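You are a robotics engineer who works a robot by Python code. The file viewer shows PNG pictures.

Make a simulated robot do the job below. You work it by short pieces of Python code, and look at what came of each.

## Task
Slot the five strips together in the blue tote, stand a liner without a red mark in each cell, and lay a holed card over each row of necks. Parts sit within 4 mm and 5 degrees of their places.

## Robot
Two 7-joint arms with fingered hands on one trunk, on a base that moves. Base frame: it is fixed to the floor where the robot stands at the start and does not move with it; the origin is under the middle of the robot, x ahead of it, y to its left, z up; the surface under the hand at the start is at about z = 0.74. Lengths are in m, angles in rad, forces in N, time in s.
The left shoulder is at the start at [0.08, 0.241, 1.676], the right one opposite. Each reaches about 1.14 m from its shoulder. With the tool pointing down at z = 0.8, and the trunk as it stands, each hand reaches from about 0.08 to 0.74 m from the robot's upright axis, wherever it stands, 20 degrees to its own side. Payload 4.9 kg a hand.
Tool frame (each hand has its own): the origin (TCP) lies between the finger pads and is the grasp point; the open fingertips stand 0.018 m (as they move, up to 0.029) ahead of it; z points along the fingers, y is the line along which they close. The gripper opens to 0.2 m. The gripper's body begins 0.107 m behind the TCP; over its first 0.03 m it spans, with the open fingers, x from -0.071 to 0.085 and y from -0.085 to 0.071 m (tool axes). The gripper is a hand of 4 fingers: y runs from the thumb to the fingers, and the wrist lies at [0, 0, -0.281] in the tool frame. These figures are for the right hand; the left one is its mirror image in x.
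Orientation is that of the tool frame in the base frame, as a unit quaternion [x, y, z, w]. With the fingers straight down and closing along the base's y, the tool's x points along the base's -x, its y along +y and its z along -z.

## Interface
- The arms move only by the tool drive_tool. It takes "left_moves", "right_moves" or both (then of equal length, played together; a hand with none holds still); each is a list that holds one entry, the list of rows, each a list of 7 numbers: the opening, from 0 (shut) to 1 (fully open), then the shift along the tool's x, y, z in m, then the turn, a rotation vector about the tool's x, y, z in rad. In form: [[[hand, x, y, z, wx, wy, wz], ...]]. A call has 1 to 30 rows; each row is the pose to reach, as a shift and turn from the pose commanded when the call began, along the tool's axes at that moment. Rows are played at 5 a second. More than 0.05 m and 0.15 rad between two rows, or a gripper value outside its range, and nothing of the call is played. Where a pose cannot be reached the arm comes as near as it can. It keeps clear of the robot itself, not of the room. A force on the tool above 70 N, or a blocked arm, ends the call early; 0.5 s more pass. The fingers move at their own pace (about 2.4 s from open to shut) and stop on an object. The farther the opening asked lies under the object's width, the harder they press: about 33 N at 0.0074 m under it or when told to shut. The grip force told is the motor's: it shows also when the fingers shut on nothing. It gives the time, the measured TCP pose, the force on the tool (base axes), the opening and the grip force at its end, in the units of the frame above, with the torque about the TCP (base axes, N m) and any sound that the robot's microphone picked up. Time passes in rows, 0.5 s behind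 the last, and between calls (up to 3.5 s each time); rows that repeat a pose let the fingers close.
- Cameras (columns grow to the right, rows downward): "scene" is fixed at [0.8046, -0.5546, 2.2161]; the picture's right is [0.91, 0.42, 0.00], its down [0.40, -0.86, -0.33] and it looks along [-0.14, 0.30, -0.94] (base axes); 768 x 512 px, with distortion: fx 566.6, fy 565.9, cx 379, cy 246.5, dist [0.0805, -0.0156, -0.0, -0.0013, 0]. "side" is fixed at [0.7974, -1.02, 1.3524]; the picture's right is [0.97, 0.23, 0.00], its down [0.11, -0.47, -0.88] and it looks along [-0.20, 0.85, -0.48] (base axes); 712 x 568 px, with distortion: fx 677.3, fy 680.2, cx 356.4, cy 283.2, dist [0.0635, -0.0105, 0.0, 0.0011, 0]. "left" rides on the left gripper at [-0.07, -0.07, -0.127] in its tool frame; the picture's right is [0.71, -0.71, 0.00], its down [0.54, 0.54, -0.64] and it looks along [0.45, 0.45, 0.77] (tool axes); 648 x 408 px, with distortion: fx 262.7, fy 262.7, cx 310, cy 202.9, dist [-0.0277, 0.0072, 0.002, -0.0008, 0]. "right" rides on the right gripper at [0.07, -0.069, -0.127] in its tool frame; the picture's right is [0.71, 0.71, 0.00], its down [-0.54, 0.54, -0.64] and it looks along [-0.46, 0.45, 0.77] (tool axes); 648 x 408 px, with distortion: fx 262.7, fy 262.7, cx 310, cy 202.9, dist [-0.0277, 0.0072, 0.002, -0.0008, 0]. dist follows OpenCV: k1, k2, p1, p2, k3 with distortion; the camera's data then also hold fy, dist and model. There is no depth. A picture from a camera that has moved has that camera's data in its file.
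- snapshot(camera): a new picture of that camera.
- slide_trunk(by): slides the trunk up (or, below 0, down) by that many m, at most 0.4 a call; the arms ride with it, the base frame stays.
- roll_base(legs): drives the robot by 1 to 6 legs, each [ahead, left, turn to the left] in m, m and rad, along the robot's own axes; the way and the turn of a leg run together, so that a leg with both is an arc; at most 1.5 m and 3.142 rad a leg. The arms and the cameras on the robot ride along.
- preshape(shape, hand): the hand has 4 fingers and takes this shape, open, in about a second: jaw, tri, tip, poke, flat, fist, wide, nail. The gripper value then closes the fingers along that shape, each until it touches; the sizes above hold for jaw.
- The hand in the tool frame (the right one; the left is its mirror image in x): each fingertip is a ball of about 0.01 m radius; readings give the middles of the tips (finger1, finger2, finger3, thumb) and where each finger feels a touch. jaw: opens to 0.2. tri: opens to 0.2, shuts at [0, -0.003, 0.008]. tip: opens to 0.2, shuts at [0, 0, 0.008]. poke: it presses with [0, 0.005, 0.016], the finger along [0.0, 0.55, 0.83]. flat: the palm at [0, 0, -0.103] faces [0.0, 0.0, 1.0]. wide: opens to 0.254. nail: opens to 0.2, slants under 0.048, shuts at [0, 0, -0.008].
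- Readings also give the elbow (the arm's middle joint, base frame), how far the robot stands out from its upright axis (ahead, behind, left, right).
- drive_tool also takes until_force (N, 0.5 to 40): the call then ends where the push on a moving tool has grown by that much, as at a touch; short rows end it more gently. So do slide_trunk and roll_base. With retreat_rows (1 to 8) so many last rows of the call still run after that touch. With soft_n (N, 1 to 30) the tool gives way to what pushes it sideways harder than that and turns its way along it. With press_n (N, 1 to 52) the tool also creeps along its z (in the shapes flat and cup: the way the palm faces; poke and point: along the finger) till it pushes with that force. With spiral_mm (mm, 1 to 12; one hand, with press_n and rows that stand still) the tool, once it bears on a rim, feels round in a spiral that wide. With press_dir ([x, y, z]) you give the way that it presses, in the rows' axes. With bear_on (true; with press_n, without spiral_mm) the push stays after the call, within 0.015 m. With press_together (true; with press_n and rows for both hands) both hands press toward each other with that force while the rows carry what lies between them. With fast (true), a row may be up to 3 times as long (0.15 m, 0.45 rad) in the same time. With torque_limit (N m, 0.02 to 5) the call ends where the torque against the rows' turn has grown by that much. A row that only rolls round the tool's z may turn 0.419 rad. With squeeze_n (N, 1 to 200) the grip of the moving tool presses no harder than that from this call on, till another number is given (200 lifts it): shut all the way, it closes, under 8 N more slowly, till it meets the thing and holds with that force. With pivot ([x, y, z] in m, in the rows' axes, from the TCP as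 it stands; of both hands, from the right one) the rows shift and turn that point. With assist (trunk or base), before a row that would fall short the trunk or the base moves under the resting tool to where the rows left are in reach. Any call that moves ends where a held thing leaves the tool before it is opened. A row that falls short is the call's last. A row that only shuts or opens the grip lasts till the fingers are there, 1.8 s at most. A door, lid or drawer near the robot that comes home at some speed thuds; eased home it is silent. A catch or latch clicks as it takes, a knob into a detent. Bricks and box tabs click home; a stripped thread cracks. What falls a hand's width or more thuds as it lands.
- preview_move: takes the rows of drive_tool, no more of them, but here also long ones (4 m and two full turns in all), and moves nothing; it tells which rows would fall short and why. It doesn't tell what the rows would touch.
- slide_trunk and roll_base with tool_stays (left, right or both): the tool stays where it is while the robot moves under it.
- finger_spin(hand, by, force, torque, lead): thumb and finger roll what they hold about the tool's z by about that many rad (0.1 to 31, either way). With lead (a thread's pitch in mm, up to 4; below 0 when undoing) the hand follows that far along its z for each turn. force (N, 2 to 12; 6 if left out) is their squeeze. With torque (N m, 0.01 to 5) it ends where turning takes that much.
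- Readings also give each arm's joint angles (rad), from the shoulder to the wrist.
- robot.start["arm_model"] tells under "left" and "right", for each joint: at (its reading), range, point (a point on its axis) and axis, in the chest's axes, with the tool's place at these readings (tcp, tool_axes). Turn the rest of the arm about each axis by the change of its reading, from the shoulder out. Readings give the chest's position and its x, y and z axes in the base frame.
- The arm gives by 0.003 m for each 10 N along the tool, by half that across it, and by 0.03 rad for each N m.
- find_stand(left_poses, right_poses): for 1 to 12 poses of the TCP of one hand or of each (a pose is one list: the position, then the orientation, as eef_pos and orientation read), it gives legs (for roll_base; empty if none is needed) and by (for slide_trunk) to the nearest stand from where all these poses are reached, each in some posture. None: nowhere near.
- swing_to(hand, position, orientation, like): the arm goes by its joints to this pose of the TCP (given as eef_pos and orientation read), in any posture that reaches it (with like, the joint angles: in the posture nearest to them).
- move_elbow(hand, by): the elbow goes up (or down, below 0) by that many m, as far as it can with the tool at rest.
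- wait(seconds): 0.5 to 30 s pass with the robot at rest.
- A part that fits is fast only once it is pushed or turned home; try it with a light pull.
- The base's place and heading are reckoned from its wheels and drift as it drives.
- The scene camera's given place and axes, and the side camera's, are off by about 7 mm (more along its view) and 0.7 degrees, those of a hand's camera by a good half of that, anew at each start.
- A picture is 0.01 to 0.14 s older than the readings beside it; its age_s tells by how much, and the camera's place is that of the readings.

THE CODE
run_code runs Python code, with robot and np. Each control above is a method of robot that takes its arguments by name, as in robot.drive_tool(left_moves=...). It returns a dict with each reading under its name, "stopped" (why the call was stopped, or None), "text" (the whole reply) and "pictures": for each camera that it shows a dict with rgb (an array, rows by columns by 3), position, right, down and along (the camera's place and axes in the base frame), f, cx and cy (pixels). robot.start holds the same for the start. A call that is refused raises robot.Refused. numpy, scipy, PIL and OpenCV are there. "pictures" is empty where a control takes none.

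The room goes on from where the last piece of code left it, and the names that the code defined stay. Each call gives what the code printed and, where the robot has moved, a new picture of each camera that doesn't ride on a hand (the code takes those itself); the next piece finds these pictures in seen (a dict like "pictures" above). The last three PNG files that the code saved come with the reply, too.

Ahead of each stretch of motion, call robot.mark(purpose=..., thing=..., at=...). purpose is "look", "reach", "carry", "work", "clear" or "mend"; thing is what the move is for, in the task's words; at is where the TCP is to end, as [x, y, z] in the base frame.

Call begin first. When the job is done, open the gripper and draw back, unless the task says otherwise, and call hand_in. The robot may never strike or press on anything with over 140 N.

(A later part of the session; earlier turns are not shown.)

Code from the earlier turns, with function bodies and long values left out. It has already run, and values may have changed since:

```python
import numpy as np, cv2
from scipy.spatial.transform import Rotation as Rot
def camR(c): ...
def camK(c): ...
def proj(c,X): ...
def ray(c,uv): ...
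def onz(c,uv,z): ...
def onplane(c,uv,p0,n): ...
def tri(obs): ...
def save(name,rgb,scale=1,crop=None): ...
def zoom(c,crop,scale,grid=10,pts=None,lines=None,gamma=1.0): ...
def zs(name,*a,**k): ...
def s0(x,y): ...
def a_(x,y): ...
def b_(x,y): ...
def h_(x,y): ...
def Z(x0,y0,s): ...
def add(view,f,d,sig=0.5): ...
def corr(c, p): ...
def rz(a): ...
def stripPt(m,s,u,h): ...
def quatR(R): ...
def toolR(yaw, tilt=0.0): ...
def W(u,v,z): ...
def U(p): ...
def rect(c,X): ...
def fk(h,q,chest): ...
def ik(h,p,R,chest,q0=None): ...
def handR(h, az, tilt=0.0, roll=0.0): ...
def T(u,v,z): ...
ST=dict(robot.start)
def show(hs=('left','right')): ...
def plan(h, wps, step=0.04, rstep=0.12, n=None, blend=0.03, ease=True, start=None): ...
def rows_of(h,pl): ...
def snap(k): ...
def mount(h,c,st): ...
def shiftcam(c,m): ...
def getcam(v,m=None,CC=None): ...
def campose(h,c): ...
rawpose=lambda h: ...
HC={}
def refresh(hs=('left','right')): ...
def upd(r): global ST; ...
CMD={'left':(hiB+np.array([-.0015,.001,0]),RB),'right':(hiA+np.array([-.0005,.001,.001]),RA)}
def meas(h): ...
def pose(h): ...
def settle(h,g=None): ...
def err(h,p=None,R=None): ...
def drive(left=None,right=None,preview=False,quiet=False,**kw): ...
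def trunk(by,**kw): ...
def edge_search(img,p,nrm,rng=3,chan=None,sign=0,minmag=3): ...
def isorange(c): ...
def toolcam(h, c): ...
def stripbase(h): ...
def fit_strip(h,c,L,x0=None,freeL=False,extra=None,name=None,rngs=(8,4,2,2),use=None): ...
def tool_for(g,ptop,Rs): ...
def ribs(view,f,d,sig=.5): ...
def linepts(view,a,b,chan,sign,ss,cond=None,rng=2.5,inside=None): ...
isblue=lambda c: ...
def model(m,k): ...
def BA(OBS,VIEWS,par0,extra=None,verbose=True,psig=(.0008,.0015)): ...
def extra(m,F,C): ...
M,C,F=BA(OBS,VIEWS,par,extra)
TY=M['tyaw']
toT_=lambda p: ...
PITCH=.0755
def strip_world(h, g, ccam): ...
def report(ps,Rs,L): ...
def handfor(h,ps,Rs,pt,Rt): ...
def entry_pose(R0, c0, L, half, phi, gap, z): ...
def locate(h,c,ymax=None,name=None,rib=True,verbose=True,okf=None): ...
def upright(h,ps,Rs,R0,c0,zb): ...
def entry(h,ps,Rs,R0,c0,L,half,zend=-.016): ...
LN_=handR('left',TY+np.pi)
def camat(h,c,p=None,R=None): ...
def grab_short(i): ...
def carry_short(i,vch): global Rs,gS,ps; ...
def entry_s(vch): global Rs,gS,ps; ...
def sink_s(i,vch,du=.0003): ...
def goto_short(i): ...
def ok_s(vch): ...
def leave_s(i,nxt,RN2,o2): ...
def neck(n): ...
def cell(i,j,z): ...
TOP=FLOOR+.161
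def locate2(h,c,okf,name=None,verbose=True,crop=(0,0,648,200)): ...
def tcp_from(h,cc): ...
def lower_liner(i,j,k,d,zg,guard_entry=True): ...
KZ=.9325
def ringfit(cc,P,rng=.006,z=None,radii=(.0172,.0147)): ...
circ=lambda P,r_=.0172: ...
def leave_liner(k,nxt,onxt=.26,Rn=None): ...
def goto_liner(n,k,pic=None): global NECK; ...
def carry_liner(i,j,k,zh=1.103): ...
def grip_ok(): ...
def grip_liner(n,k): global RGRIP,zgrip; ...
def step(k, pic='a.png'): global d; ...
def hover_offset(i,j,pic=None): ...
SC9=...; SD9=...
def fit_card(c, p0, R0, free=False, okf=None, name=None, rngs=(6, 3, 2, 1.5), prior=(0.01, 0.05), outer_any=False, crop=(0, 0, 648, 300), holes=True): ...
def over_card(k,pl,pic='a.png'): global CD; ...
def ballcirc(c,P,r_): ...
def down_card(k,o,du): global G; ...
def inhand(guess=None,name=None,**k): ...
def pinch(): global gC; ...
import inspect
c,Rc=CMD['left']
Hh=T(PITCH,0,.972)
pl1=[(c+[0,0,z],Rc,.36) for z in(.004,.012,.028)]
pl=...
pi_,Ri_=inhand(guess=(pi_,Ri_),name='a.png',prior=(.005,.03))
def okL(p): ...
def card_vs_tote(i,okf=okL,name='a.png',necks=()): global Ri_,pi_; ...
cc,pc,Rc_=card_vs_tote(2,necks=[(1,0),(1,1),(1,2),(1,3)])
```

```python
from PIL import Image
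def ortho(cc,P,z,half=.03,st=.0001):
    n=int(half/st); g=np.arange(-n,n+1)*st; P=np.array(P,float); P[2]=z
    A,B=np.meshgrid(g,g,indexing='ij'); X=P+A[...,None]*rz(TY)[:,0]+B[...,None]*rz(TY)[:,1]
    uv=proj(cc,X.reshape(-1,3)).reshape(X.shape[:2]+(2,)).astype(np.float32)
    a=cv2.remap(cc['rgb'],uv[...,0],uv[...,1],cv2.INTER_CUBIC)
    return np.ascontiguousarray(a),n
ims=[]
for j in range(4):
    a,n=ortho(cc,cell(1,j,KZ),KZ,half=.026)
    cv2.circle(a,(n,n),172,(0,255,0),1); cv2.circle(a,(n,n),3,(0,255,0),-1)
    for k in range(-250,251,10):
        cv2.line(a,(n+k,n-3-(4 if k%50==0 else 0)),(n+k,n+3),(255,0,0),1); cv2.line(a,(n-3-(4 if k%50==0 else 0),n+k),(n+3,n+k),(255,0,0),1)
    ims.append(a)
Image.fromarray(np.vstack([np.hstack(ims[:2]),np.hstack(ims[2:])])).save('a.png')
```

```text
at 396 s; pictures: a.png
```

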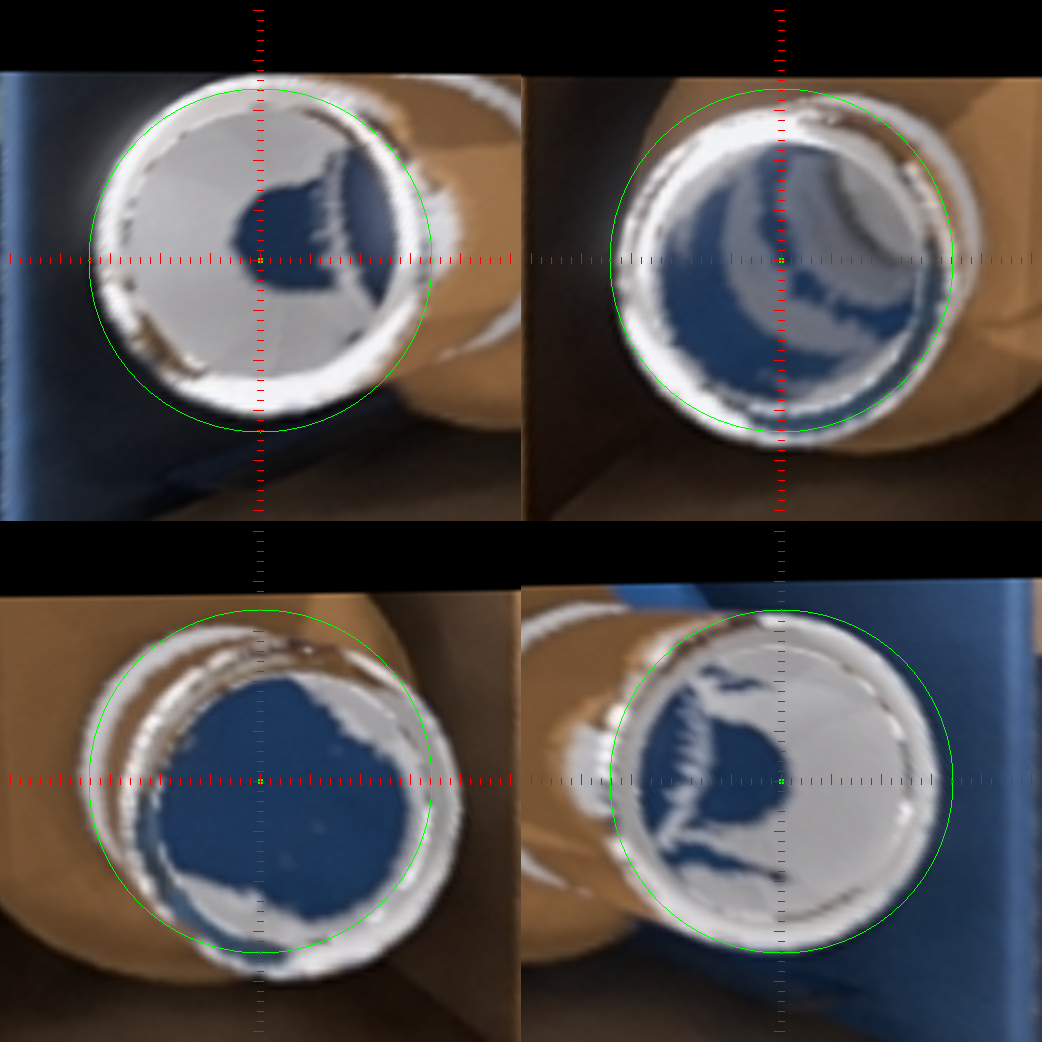

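```python
def haspic(o,d=0):
    if isinstance(o,dict):
        if 'rgb' in o: return True
        return d<2 and any(haspic(v,d+1) for v in o.values())
    if isinstance(o,(list,tuple)): return d<2 and any(haspic(v,d+1) for v in o[:50])
    return False
for k,v in list(globals().items()):
    if not k.startswith('_') and haspic(v): print(k,type(v).__name__, (list(v.keys())[:14] if isinstance(v,dict) else len(v)))
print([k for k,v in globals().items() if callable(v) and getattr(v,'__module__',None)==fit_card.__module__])
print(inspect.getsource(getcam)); print(M)
```

```text
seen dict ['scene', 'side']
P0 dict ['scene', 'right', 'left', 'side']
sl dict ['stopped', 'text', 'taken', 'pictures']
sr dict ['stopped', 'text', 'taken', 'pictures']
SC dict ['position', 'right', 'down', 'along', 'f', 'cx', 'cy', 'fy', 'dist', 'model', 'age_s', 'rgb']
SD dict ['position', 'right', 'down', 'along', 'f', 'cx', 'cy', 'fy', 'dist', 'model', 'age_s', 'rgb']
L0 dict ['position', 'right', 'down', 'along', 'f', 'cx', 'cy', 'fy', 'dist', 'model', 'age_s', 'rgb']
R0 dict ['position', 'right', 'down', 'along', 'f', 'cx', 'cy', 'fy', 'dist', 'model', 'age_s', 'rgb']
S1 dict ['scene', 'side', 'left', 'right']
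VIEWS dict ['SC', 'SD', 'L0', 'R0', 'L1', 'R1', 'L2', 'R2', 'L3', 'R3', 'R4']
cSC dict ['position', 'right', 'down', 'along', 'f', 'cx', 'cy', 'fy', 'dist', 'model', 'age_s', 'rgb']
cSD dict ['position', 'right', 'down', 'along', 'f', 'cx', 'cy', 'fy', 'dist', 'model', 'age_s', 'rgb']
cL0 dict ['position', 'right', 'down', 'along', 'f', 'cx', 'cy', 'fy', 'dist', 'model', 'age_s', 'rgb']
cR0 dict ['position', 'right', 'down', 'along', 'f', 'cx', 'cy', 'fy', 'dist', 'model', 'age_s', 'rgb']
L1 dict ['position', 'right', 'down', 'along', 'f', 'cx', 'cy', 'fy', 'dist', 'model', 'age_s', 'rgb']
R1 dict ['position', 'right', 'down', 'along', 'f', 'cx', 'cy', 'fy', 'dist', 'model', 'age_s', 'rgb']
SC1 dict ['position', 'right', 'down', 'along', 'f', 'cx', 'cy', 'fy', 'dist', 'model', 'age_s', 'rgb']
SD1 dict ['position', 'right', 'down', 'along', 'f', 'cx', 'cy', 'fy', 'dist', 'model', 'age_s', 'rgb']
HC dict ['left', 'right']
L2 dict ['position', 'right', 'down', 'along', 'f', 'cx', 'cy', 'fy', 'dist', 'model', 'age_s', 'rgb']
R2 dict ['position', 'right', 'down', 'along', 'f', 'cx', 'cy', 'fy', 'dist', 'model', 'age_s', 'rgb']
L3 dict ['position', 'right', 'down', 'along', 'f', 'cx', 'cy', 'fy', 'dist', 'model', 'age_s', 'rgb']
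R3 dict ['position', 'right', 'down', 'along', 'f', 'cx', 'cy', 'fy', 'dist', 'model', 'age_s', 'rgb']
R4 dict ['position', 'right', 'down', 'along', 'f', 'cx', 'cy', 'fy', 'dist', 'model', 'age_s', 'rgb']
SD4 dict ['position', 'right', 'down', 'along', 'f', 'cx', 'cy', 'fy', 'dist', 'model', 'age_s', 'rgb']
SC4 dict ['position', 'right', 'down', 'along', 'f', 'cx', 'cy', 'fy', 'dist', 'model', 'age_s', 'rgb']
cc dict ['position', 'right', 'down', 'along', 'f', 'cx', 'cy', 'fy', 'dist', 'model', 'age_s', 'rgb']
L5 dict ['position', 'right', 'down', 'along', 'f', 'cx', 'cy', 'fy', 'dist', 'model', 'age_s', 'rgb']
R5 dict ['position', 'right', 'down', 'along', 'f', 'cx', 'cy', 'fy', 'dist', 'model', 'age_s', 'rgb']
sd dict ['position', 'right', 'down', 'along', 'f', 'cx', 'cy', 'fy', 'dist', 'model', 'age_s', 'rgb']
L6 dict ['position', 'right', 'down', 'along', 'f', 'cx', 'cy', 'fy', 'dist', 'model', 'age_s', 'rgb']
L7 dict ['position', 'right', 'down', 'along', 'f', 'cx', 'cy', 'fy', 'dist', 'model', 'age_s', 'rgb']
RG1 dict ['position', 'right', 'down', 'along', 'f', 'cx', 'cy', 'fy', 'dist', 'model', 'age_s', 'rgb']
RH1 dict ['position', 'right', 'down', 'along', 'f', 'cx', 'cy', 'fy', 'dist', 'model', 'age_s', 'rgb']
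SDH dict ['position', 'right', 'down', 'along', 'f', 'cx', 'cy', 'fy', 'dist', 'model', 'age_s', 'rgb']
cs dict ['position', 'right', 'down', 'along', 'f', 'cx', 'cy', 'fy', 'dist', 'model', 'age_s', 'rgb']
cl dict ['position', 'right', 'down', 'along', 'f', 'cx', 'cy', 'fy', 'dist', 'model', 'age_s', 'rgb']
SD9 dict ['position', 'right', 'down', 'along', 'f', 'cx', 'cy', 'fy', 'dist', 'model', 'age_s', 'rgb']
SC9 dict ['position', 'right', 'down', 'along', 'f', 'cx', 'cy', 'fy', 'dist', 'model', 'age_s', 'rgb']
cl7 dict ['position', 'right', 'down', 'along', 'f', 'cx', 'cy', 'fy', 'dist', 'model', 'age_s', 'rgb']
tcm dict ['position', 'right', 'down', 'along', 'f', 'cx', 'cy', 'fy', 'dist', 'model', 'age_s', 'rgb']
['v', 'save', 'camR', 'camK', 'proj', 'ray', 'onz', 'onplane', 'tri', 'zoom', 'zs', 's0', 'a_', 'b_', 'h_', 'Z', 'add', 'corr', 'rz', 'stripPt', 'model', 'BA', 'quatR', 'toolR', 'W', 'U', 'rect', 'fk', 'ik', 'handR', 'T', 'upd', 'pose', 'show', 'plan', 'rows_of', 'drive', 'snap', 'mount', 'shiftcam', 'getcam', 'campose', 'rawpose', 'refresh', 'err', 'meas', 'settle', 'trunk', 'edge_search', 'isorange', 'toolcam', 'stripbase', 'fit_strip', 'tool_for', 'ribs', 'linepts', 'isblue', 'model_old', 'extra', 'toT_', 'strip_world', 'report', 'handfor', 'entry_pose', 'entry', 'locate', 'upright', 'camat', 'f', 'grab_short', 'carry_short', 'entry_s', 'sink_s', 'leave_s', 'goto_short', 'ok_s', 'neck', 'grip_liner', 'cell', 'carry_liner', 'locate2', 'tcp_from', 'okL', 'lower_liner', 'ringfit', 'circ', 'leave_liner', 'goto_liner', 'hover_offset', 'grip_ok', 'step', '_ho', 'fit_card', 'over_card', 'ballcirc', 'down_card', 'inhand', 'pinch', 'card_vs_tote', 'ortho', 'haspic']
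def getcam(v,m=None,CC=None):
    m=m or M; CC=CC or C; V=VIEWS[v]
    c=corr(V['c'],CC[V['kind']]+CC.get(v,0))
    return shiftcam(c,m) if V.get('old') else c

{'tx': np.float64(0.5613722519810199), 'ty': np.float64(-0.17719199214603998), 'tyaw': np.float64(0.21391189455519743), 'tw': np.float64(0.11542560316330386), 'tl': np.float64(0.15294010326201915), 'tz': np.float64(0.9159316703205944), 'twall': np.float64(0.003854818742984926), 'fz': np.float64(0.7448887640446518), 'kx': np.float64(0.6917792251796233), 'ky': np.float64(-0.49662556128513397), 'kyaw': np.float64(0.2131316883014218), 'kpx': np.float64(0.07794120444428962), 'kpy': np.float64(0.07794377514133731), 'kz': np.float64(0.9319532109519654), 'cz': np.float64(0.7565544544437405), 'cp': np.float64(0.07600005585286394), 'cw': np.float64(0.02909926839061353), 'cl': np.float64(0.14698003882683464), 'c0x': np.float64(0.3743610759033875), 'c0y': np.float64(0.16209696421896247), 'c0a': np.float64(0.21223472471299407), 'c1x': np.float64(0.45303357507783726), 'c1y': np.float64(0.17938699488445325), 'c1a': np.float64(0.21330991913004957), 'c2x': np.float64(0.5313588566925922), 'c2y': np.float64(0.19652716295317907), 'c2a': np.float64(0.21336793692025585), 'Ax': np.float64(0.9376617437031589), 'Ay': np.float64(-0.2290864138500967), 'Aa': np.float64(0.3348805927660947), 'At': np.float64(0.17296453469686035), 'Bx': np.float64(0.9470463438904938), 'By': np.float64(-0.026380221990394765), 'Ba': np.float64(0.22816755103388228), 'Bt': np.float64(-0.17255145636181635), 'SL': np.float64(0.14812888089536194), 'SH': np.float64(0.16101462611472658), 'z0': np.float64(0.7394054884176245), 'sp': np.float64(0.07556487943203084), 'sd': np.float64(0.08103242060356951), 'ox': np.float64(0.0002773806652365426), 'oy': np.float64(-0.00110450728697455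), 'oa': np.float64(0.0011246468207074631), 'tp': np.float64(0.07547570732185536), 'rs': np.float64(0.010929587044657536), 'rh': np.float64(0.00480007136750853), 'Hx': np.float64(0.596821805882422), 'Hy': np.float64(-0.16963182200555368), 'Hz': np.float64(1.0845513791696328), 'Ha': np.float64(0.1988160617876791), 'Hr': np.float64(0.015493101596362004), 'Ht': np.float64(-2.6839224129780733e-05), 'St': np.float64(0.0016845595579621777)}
at 396 s; pictures: none, as the robot has not moved
```

```python
def fixcam(k):
    c=dict(getcam('SC' if k=='scene' else 'SD')); c['rgb']=seen[k]['rgb']; return c
cS=fixcam('scene'); cD=fixcam('side')
for nm in('cs','SC9','cl','cl7','SD9','sd'):
    c=globals()[nm]; print(nm,c['rgb'].shape,np.round(c['position'],3))
ims=[]
Image.fromarray(np.hstack([cv2.resize(globals()[nm]['rgb'][150:360,270:440],None,fx=3,fy=3,interpolation=cv2.INTER_CUBIC) for nm in('cs','SC9') if globals()[nm]['rgb'].shape[0]==512])).save('a.png')
Image.fromarray(np.vstack([globals()[nm]['rgb'] for nm in('cl','cl7')])).save('b.png')
```

```text
cs (568, 712, 3) [ 0.799 -1.023  1.352]
SC9 (512, 768, 3) [ 0.805 -0.555  2.216]
cl (408, 648, 3) [ 0.523 -0.073  1.231]
cl7 (408, 648, 3) [0.479 0.114 0.997]
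SD9 (568, 712, 3) [ 0.797 -1.02   1.352]
sd (568, 712, 3) [ 0.797 -1.02   1.352]
at 396 s; pictures: a.png, b.png
```

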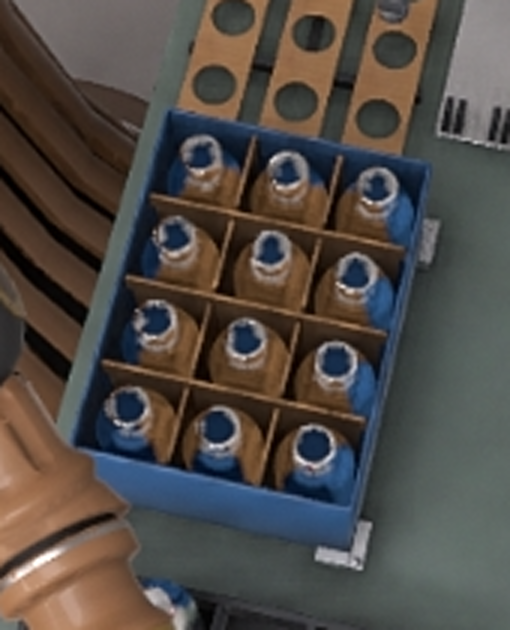

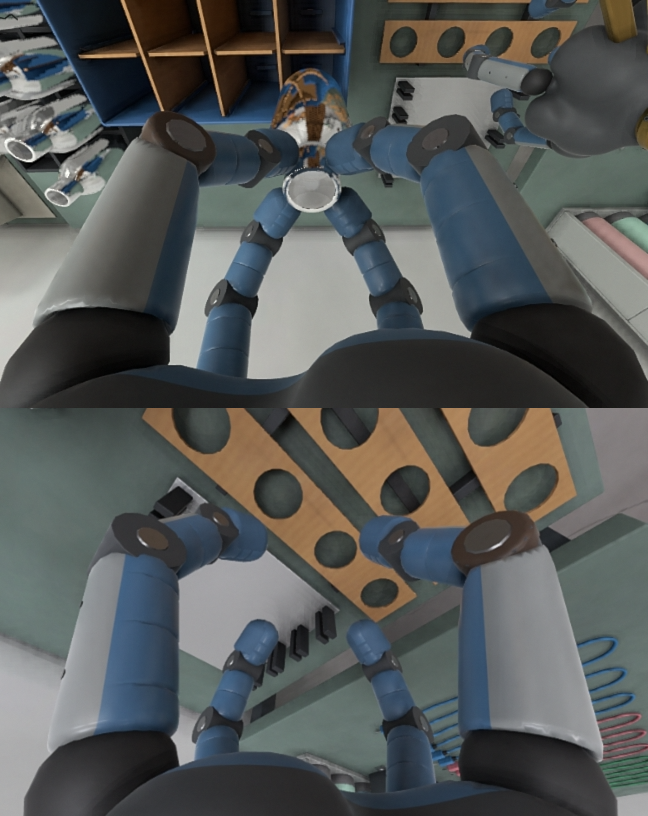

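```python
def allnecks(c,title,rng=.007):
    print(title)
    out=np.zeros((3,4,2))
    for j in range(3,-1,-1):
        s=''
        for i in range(3):
            q,sc=ringfit(c,cell(i,j,KZ),rng=rng); d=(toT_(q)-toT_(cell(i,j,KZ)))[:2]*1e3; out[i,j]=d
            s+='  (%d,%d) %5.1f %5.1f [%.2f]'%(i,j,d[0],d[1],sc)
        print(s)
    return out
a=dict(getcam('SC')); a['rgb']=SC9['rgb']; o1=allnecks(a,'SC9')
a2=dict(getcam('SD')); a2['rgb']=SD9['rgb']; o2=allnecks(a2,'SD9')
o3=allnecks(cS,'scene now'); o4=allnecks(cD,'side now')
zs('a.png',a2,(235,195,435,325),7,grid=10,lines=[proj(a2,circ(cell(i,j,KZ),.0172)) for i in range(3) for j in range(4)])
zs('b.png',cD,(235,195,435,325),7,grid=10,lines=[proj(cD,circ(cell(i,j,KZ),.0172)) for i in range(3) for j in range(4)])
zs('c.png',a,(290,180,420,330),7,grid=10,lines=[proj(a,circ(cell(i,j,KZ),.0172)) for i in range(3) for j in range(4)])
```

```text
SC9
  (0,3)   1.8   0.6 [1.33]  (1,3)  -0.0   1.8 [1.33]  (2,3)   0.0   4.8 [1.33]
  (0,2)  -1.2   0.0 [1.19]  (1,2)   4.2   5.7 [1.31]  (2,2)  -0.3   1.8 [1.25]
  (0,1)   2.1   2.7 [1.23]  (1,1)   1.5   2.7 [1.24]  (2,1)  -0.0   0.6 [1.26]
  (0,0)  -1.2   1.5 [1.21]  (1,0)  -3.0   3.3 [1.20]  (2,0)  -3.0   4.2 [1.21]
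SD9
  (0,3)   1.5  -0.9 [1.35]  (1,3)  -1.5  -1.2 [1.30]  (2,3)   2.4   2.7 [1.19]
  (0,2)  -1.5  -0.6 [1.36]  (1,2)   1.5   3.9 [1.24]  (2,2)  -0.3  -1.5 [1.18]
  (0,1)   0.9   0.3 [1.38]  (1,1)  -0.6  -0.3 [1.30]  (2,1)  -4.5   6.6 [1.27]
  (0,0)  -0.3   1.5 [1.34]  (1,0)  -3.3   0.3 [1.18]  (2,0)  -0.9   1.8 [1.23]
scene now
  (0,3)   2.7  -0.3 [1.37]  (1,3)  -3.0  -2.7 [1.29]  (2,3)   6.9  -1.5 [1.22]
  (0,2)  -1.8  -0.3 [1.18]  (1,2)   3.3  -2.1 [1.15]  (2,2)  -6.9   5.1 [1.27]
  (0,1)   0.0   1.8 [1.22]  (1,1)   1.5   3.6 [1.21]  (2,1)  -1.2   5.1 [1.18]
  (0,0)  -1.5   1.5 [1.21]  (1,0)  -3.3   3.0 [1.18]  (2,0)  -2.4   4.5 [1.33]
side now
  (0,3)   1.2   0.0 [1.34]  (1,3)   0.3   1.8 [1.34]  (2,3)  -1.2   1.8 [1.23]
  (0,2)  -1.8  -0.6 [1.37]  (1,2)   0.3   2.4 [1.38]  (2,2)   6.9  -1.2 [1.17]
  (0,1)   1.2   0.3 [1.42]  (1,1)  -0.9   1.2 [1.25]  (2,1)   1.8   6.9 [1.26]
  (0,0)  -0.3   1.5 [1.35]  (1,0)  -3.0   0.3 [1.34]  (2,0)  -0.9  -0.9 [1.19]
at 396 s; pictures: a.png, b.png, c.png
```

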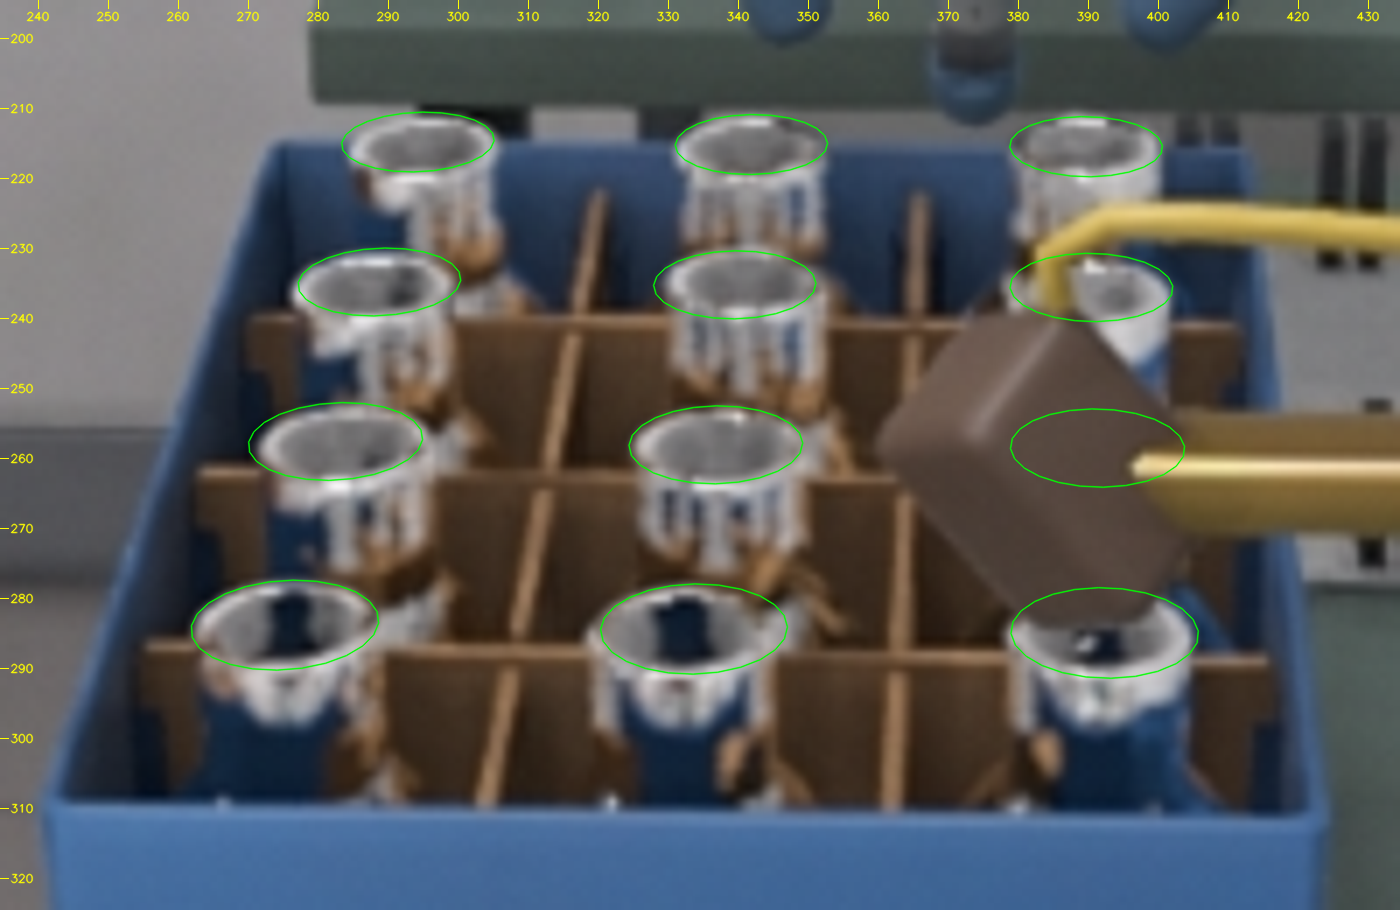

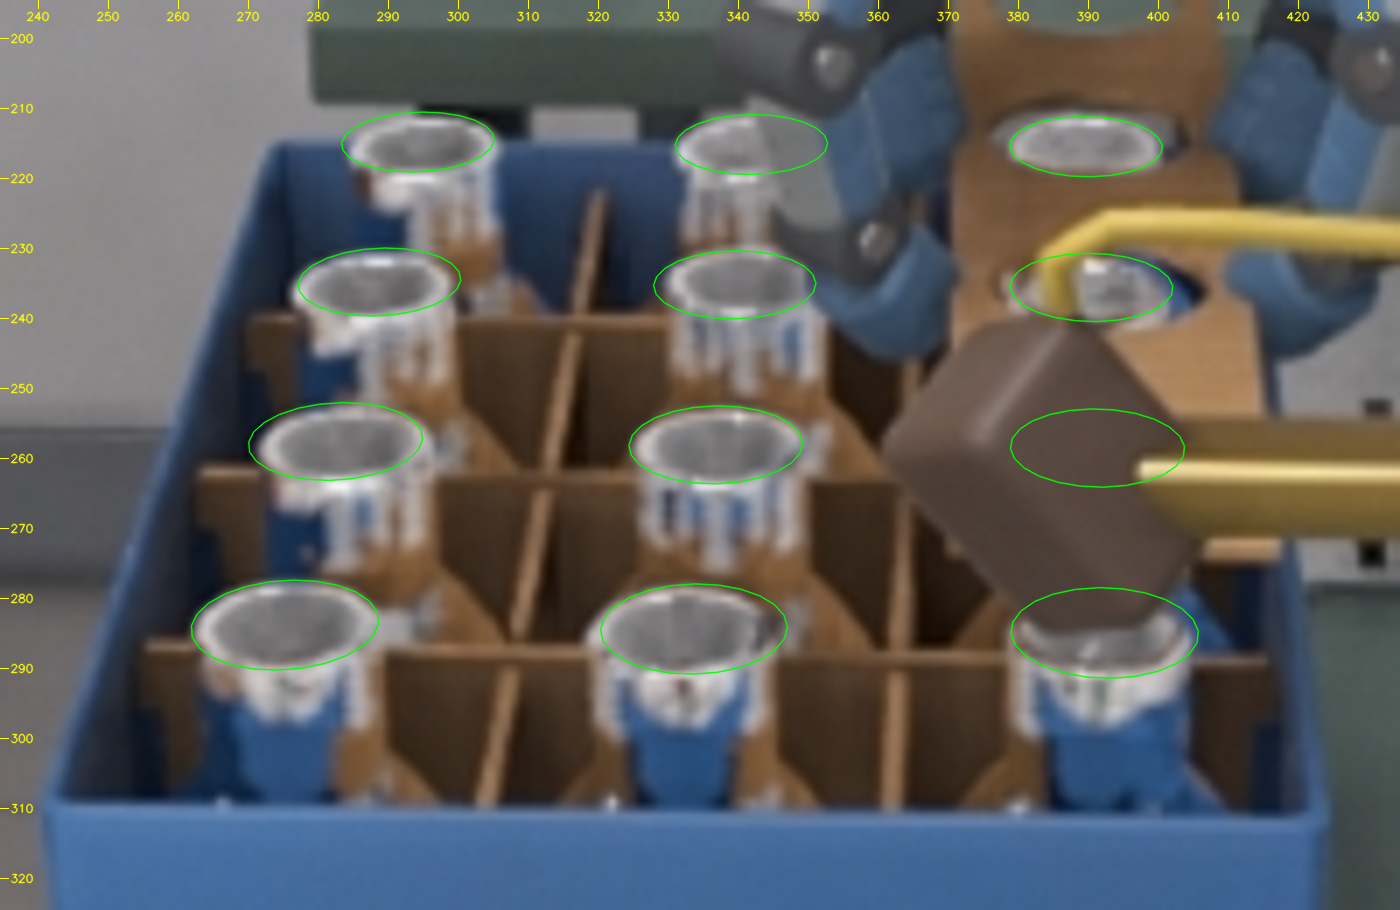

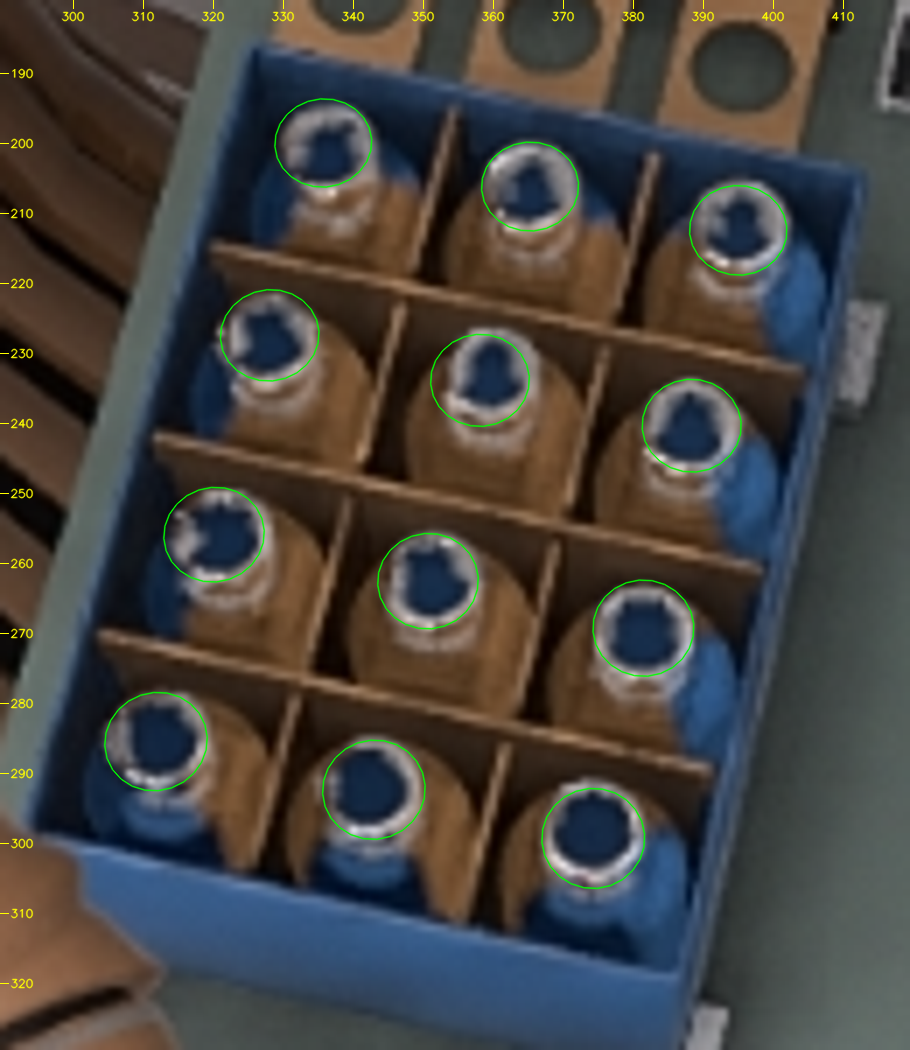

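```python
def lower_card(i,pc,Rc_,zend=.9335,off=(0,0)):
    c,Rc=CMD['left']
    rv=Rot.from_matrix(rz(TY).T@Rc_).as_rotvec()
    Rn=Rot.from_rotvec(-rz(TY)@rv*np.array([.6,.6,1.])).as_matrix()@Rc
    d=T((i-1)*PITCH+off[0],off[1],0)-pc; d[2]=0
    q=c+d
    robot.mark(purpose='carry',thing='holed card',at=list(map(float,np.r_[q[:2],zend])))
    zz=np.r_[np.arange(c[2]-.006,.9465,-.008),.9445,.9405,.937,zend]
    r=drive(left=[(np.r_[q[:2],z],Rn,.36) for z in zz],until_force=2.5); show('left')
    return r
r=lower_card(2,pc,Rc_)
pi_,Ri_=inhand(guess=(pi_,Ri_),prior=(.005,.03))
def okL2(p):
    x,y=p
    return y<100 or (300<x<325 and y<143) or (y<125 and (x<100 or x>550))
cc,pc,Rc_=card_vs_tote(2,okf=okL2)
zs('b.png',HC['left'],(0,0,648,300),2.2,grid=20)
```

```text
left cam-cmd mm [2.2 0.9 0.3] mrad [-0.7  0.5 -1.8] | raw-cmd mm [-0.1 -0.4  2.9] mrad [-0.9  0.1 -3.4]
t 398.5 stopped: None | base [0.1824, -0.0963, 0.002] chest [0.1875, -0.0992, 1.7546]
  left pos [ 0.6353 -0.1611  0.9335] uvz [ 0.5866 -0.2923  0.9335] zax [-0.0009  0.0026 -1.    ] F [0.0, -0.8, 0.8]  M [0.05, 0.05, 0.01] w 0.083 gf 7.8 q [-0.276, 0.082, -0.454, 1.368, 0.037, -1.44, 0.141]
   left_touch [[-0.0448, 0.0058, 0.0064], [-0.0014, 0.0447, 0.007], [0.0454, -0.0021, 0.007], [0.0049, -0.0457, 0.0067]]
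card d mm [ 0.  -0.2  0.2] rot [2.3 0.7 3.5] dims [ 28.9 146.3  21.5] n 79 med 0.21
  in hand: centre (along,across,z) mm [0.3 0.  3.9] rot (pitch,roll,yaw) mrad [-2.6 -0.7  7.1]
locate2 [-1.  -0.3 -0.1  0.3 -1.4 -0.6] rim 10 strip 32 med 0.29
tcp (tote) [ 0.0764 -0.0011  0.9349] cmd [0.0756 0.0001 0.9335]
card (tote) off mm [  1.2  -0.9 931. ] rot mrad [-2.   0.4 -1.7]
at 398 s; pictures: scene, side, a.png, b.png
```

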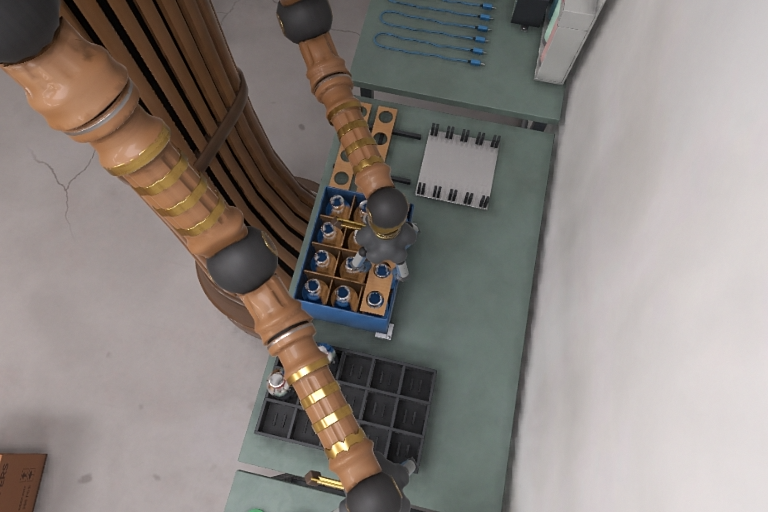

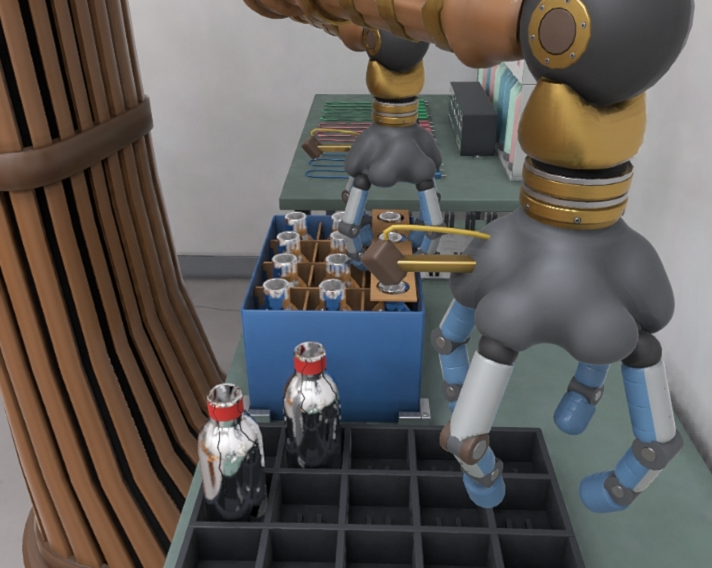

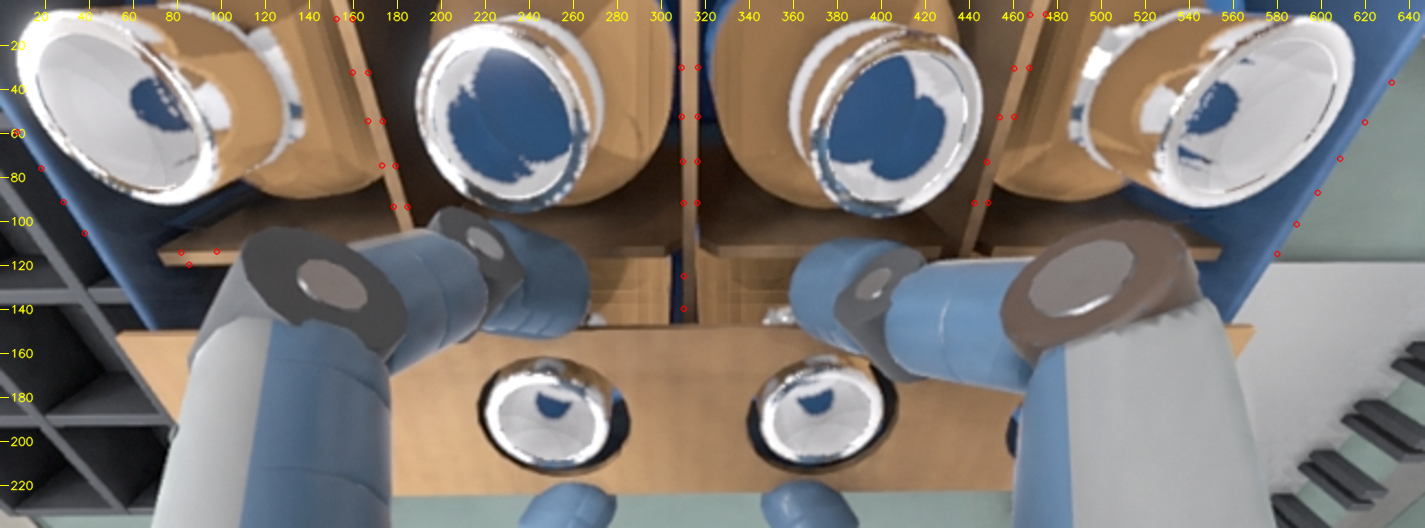

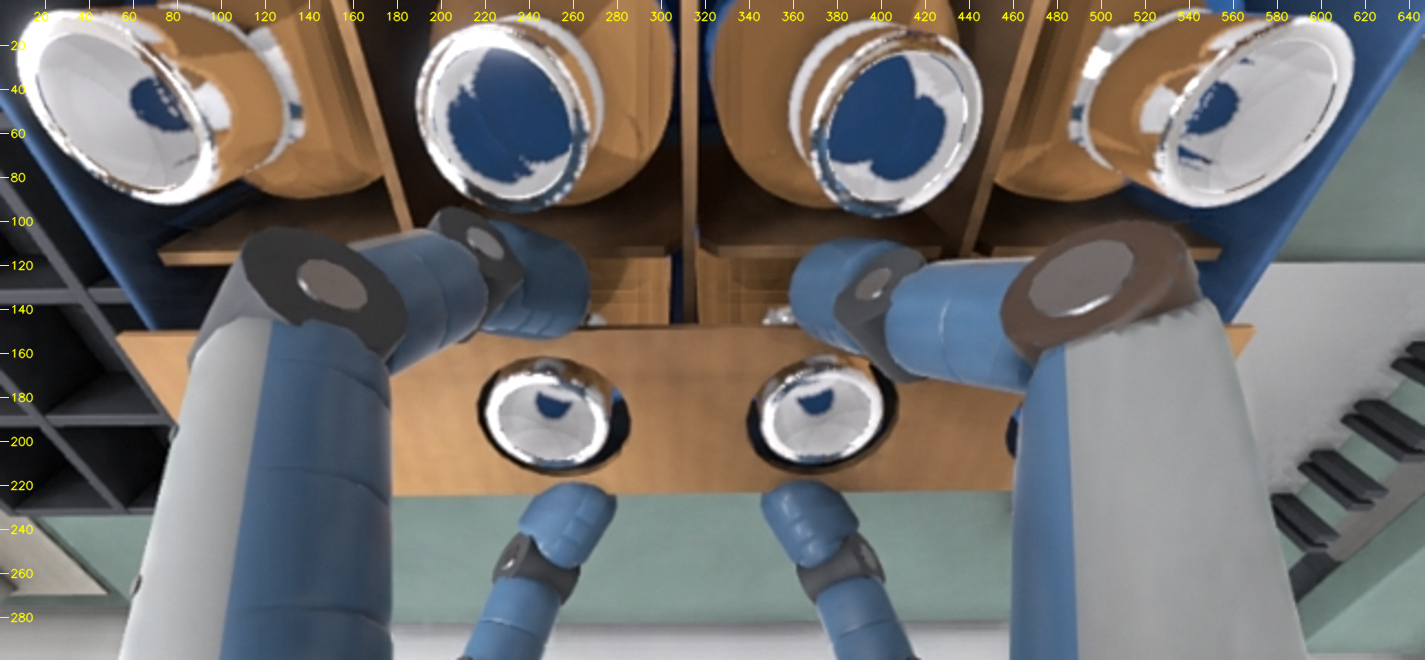

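```python
c,Rc=CMD['left']
r=drive(left=[(c+W(-.0006,.0005,-.002),Rc,.36),(c+W(-.0009,.0007,-.004),Rc,.36)],until_force=2); show('left')
pi_,Ri_=inhand(guess=(pi_,Ri_),prior=(.005,.03))
cc,pc,Rc_=card_vs_tote(2,okf=okL2,necks=[(1,1),(1,2),(2,1),(2,2)])
```

```text
left cam-cmd mm [0.4 0.4 4.2] mrad [-2.1  0.5 -0.6] | raw-cmd mm [0.5 0.1 4.9] mrad [-0.9  0.1 -3.4]
t 399.5 stopped: stopped in row 2 (left hand): the force on the tool changed by as much as was asked; the commanded pose now lies on the row's line, as far along as the tool got | base [0.1824, -0.0963, 0.002] chest [0.1877, -0.0992, 1.7546]
  left pos [ 0.6347 -0.1603  0.934 ] uvz [ 0.5862 -0.2914  0.934 ] zax [-0.0012  0.0009 -1.    ] F [0.4, -0.6, -0.7]  M [-0.03, 0.01, 0.04] w 0.0834 gf 8.1 q [-0.276, 0.08, -0.454, 1.368, 0.035, -1.438, 0.141]
   left_touch [[-0.0439, 0.0052, 0.007], [-0.0018, 0.0452, 0.0073], [0.0452, -0.0026, 0.007], [0.0043, -0.0453, 0.0071]]
card d mm [-0.   0.1  0.1] rot [-0.2 -7.2  0.7] dims [ 28.9 146.3  21.5] n 76 med 0.17
  in hand: centre (along,across,z) mm [ 0.4 -0.   3.8] rot (pitch,roll,yaw) mrad [-2.8 -7.9  7.8]
locate2 [-1.2  0.2  0.4 -0.1 -0.6 -0.6] rim 9 strip 34 med 0.25
tcp (tote) [ 0.0757 -0.0004  0.9339] cmd [0.0753 0.0009 0.934 ]
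card (tote) off mm [  0.4  -0.1 930. ] rot mrad [-2.4 -7.   0.3]
  neck 1 1 [1.2 0.3] 1.52
  neck 1 2 [3.  2.7] 1.55
  neck 2 1 [ 1.2 -3.9] 1.51
  neck 2 2 [-1.2 -1.5] 1.48
at 399 s; pictures: scene, side, a.png
```

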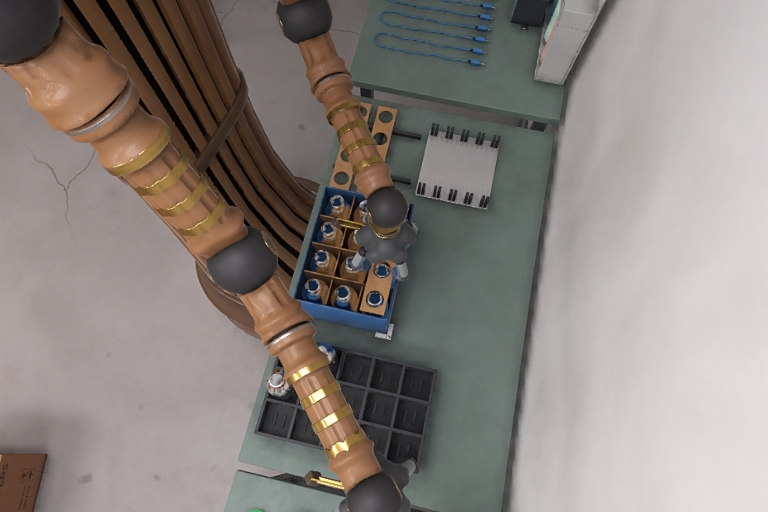

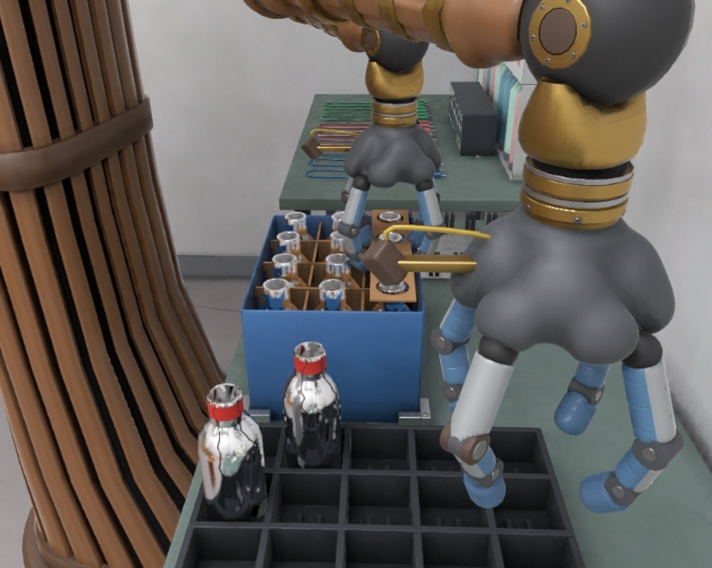

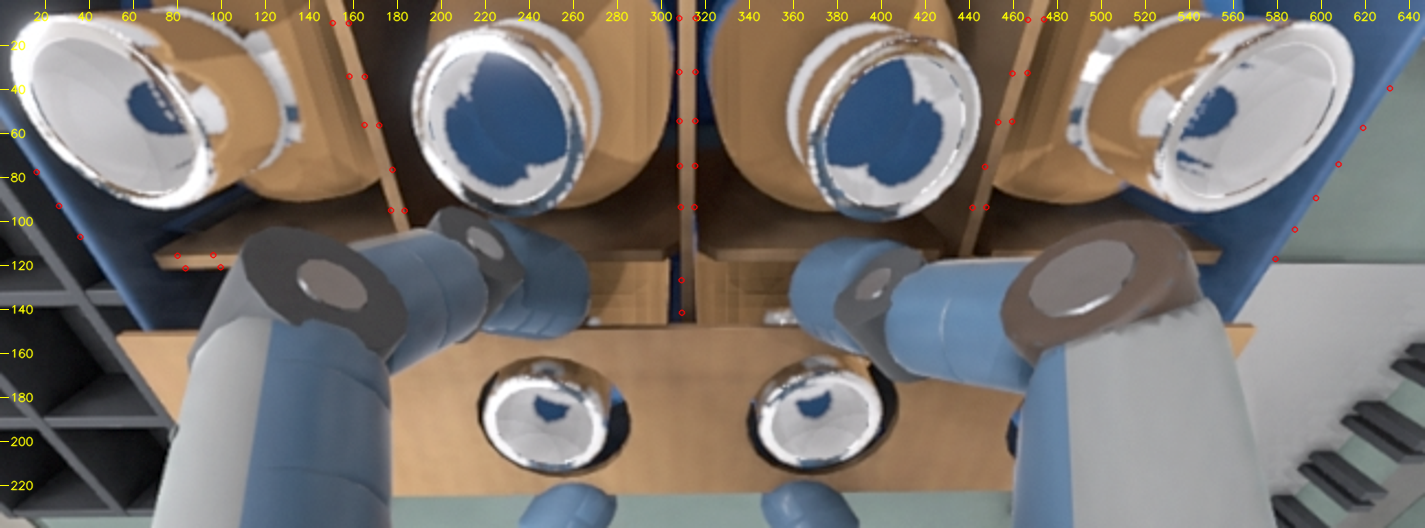

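```python
def orthos(cc,cells,name='a.png',z=None,half=.026):
    ims=[]
    for (i,j) in cells:
        a,n=ortho(cc,cell(i,j,KZ),KZ if z is None else z,half=half)
        cv2.circle(a,(n,n),168,(0,255,0),1); cv2.circle(a,(n,n),3,(0,255,0),-1)
        for k in range(-250,251,10):
            cv2.line(a,(n+k,n-3-(4 if k%50==0 else 0)),(n+k,n+3),(255,0,0),1); cv2.line(a,(n-3-(4 if k%50==0 else 0),n+k),(n+3,n+k),(255,0,0),1)
        cv2.putText(a,str((i,j)),(10,25),cv2.FONT_HERSHEY_SIMPLEX,.8,(255,255,0),2)
        ims.append(a)
    while len(ims)%2: ims.append(ims[-1]*0)
    Image.fromarray(np.vstack([np.hstack(ims[k:k+2]) for k in range(0,len(ims),2)])).save(name)
orthos(cc,[(1,1),(1,2),(2,1),(2,2)])
```

```text
at 399 s; pictures: a.png
```

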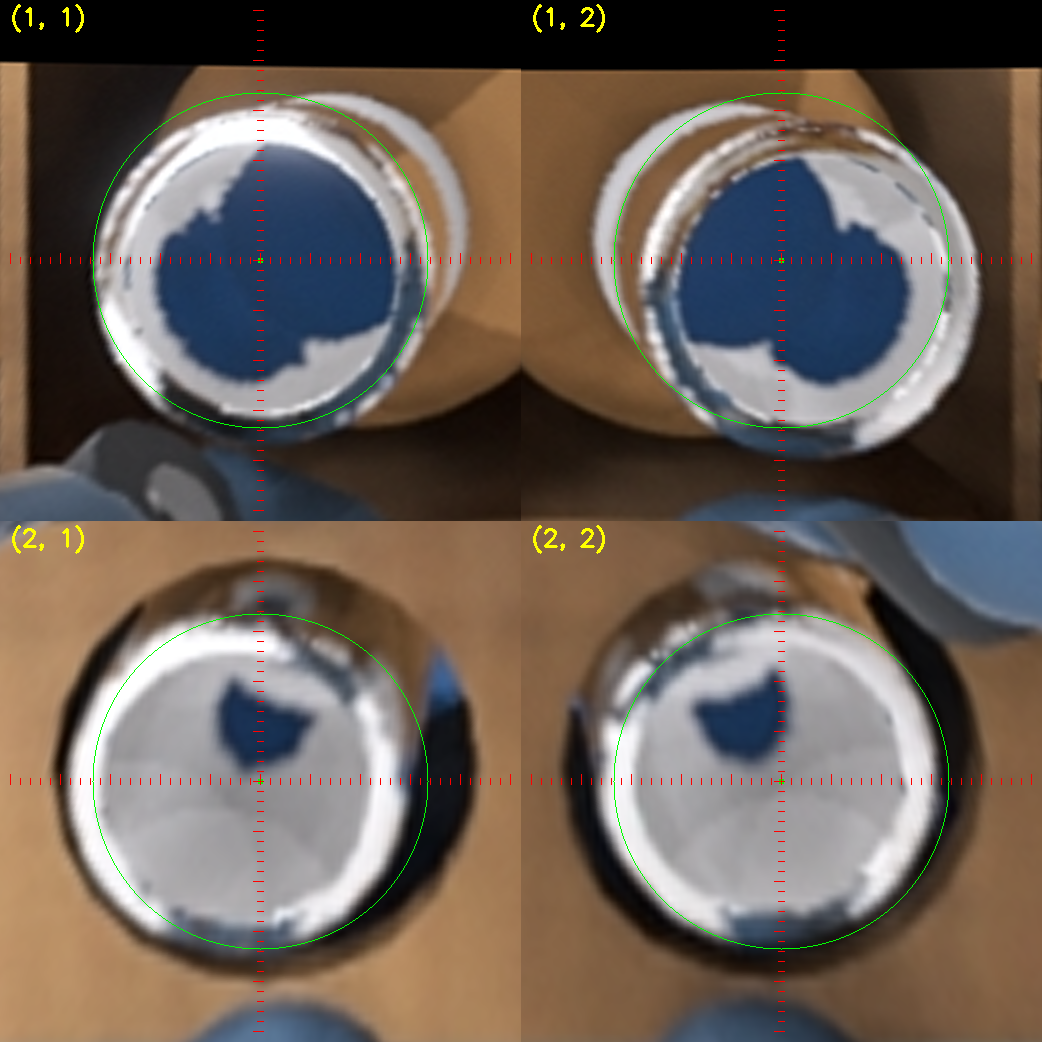

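```python
def release_card(zup=.962,o=.46,dz=.0008):
    c,Rc=CMD['left']
    robot.mark(purpose='clear',thing='holed card',at=list(map(float,np.r_[c[:2],zup])))
    c1=c+[0,0,dz]
    r=drive(left=[(c1,Rc,o)]*3,quiet=True); show('left'); print(ST['left_fingertips'], [l for l in r['text'].split('\n') if 'sound' in l.lower() or 'heard' in l.lower()])
    return r
r=release_card()
cc=locate2('left',HC['left'],okL2)
zs('b.png',HC['left'],(0,0,648,300),2.2,grid=20)
p,R,x=fit_card(cc,T(PITCH,0,TOP+.002),rz(TY),name='a.png',prior=(.005,.02),outer_any=True)
print(np.round(toT_(p),4))
```

```text
t 401.0 stopped: None | base [0.1824, -0.0963, 0.002] chest [0.1875, -0.0992, 1.7546]
  left pos [ 0.6347 -0.1603  0.9348] uvz [ 0.5862 -0.2914  0.9348] zax [-0.0012  0.0009 -1.    ] F [-0.5, 0.2, 0.2] [0.23, 0.39, 0.61] M [0.01, -0.02, 0.02] w 0.0921 gf 0.1 q [-0.276, 0.08, -0.454, 1.368, 0.035, -1.44, 0.141]
[[-0.0539, -0.0018, 0.0076], [0.0013, 0.0542, 0.0069], [0.0543, 0.0003, 0.0071], [0.0004, -0.054, 0.0067]] []
locate2 [-1.1  0.1  0.3 -0.1 -0.6 -0.9] rim 10 strip 31 med 0.24
card d mm [-0.2  0.8  2.5] rot [ -0.7  26.5 -12. ] dims [ 28.9 146.3  21.7] n 67 med 0.13
[0.0753 0.0008 0.9104]
at 401 s; pictures: scene, side, b.png, a.png
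```

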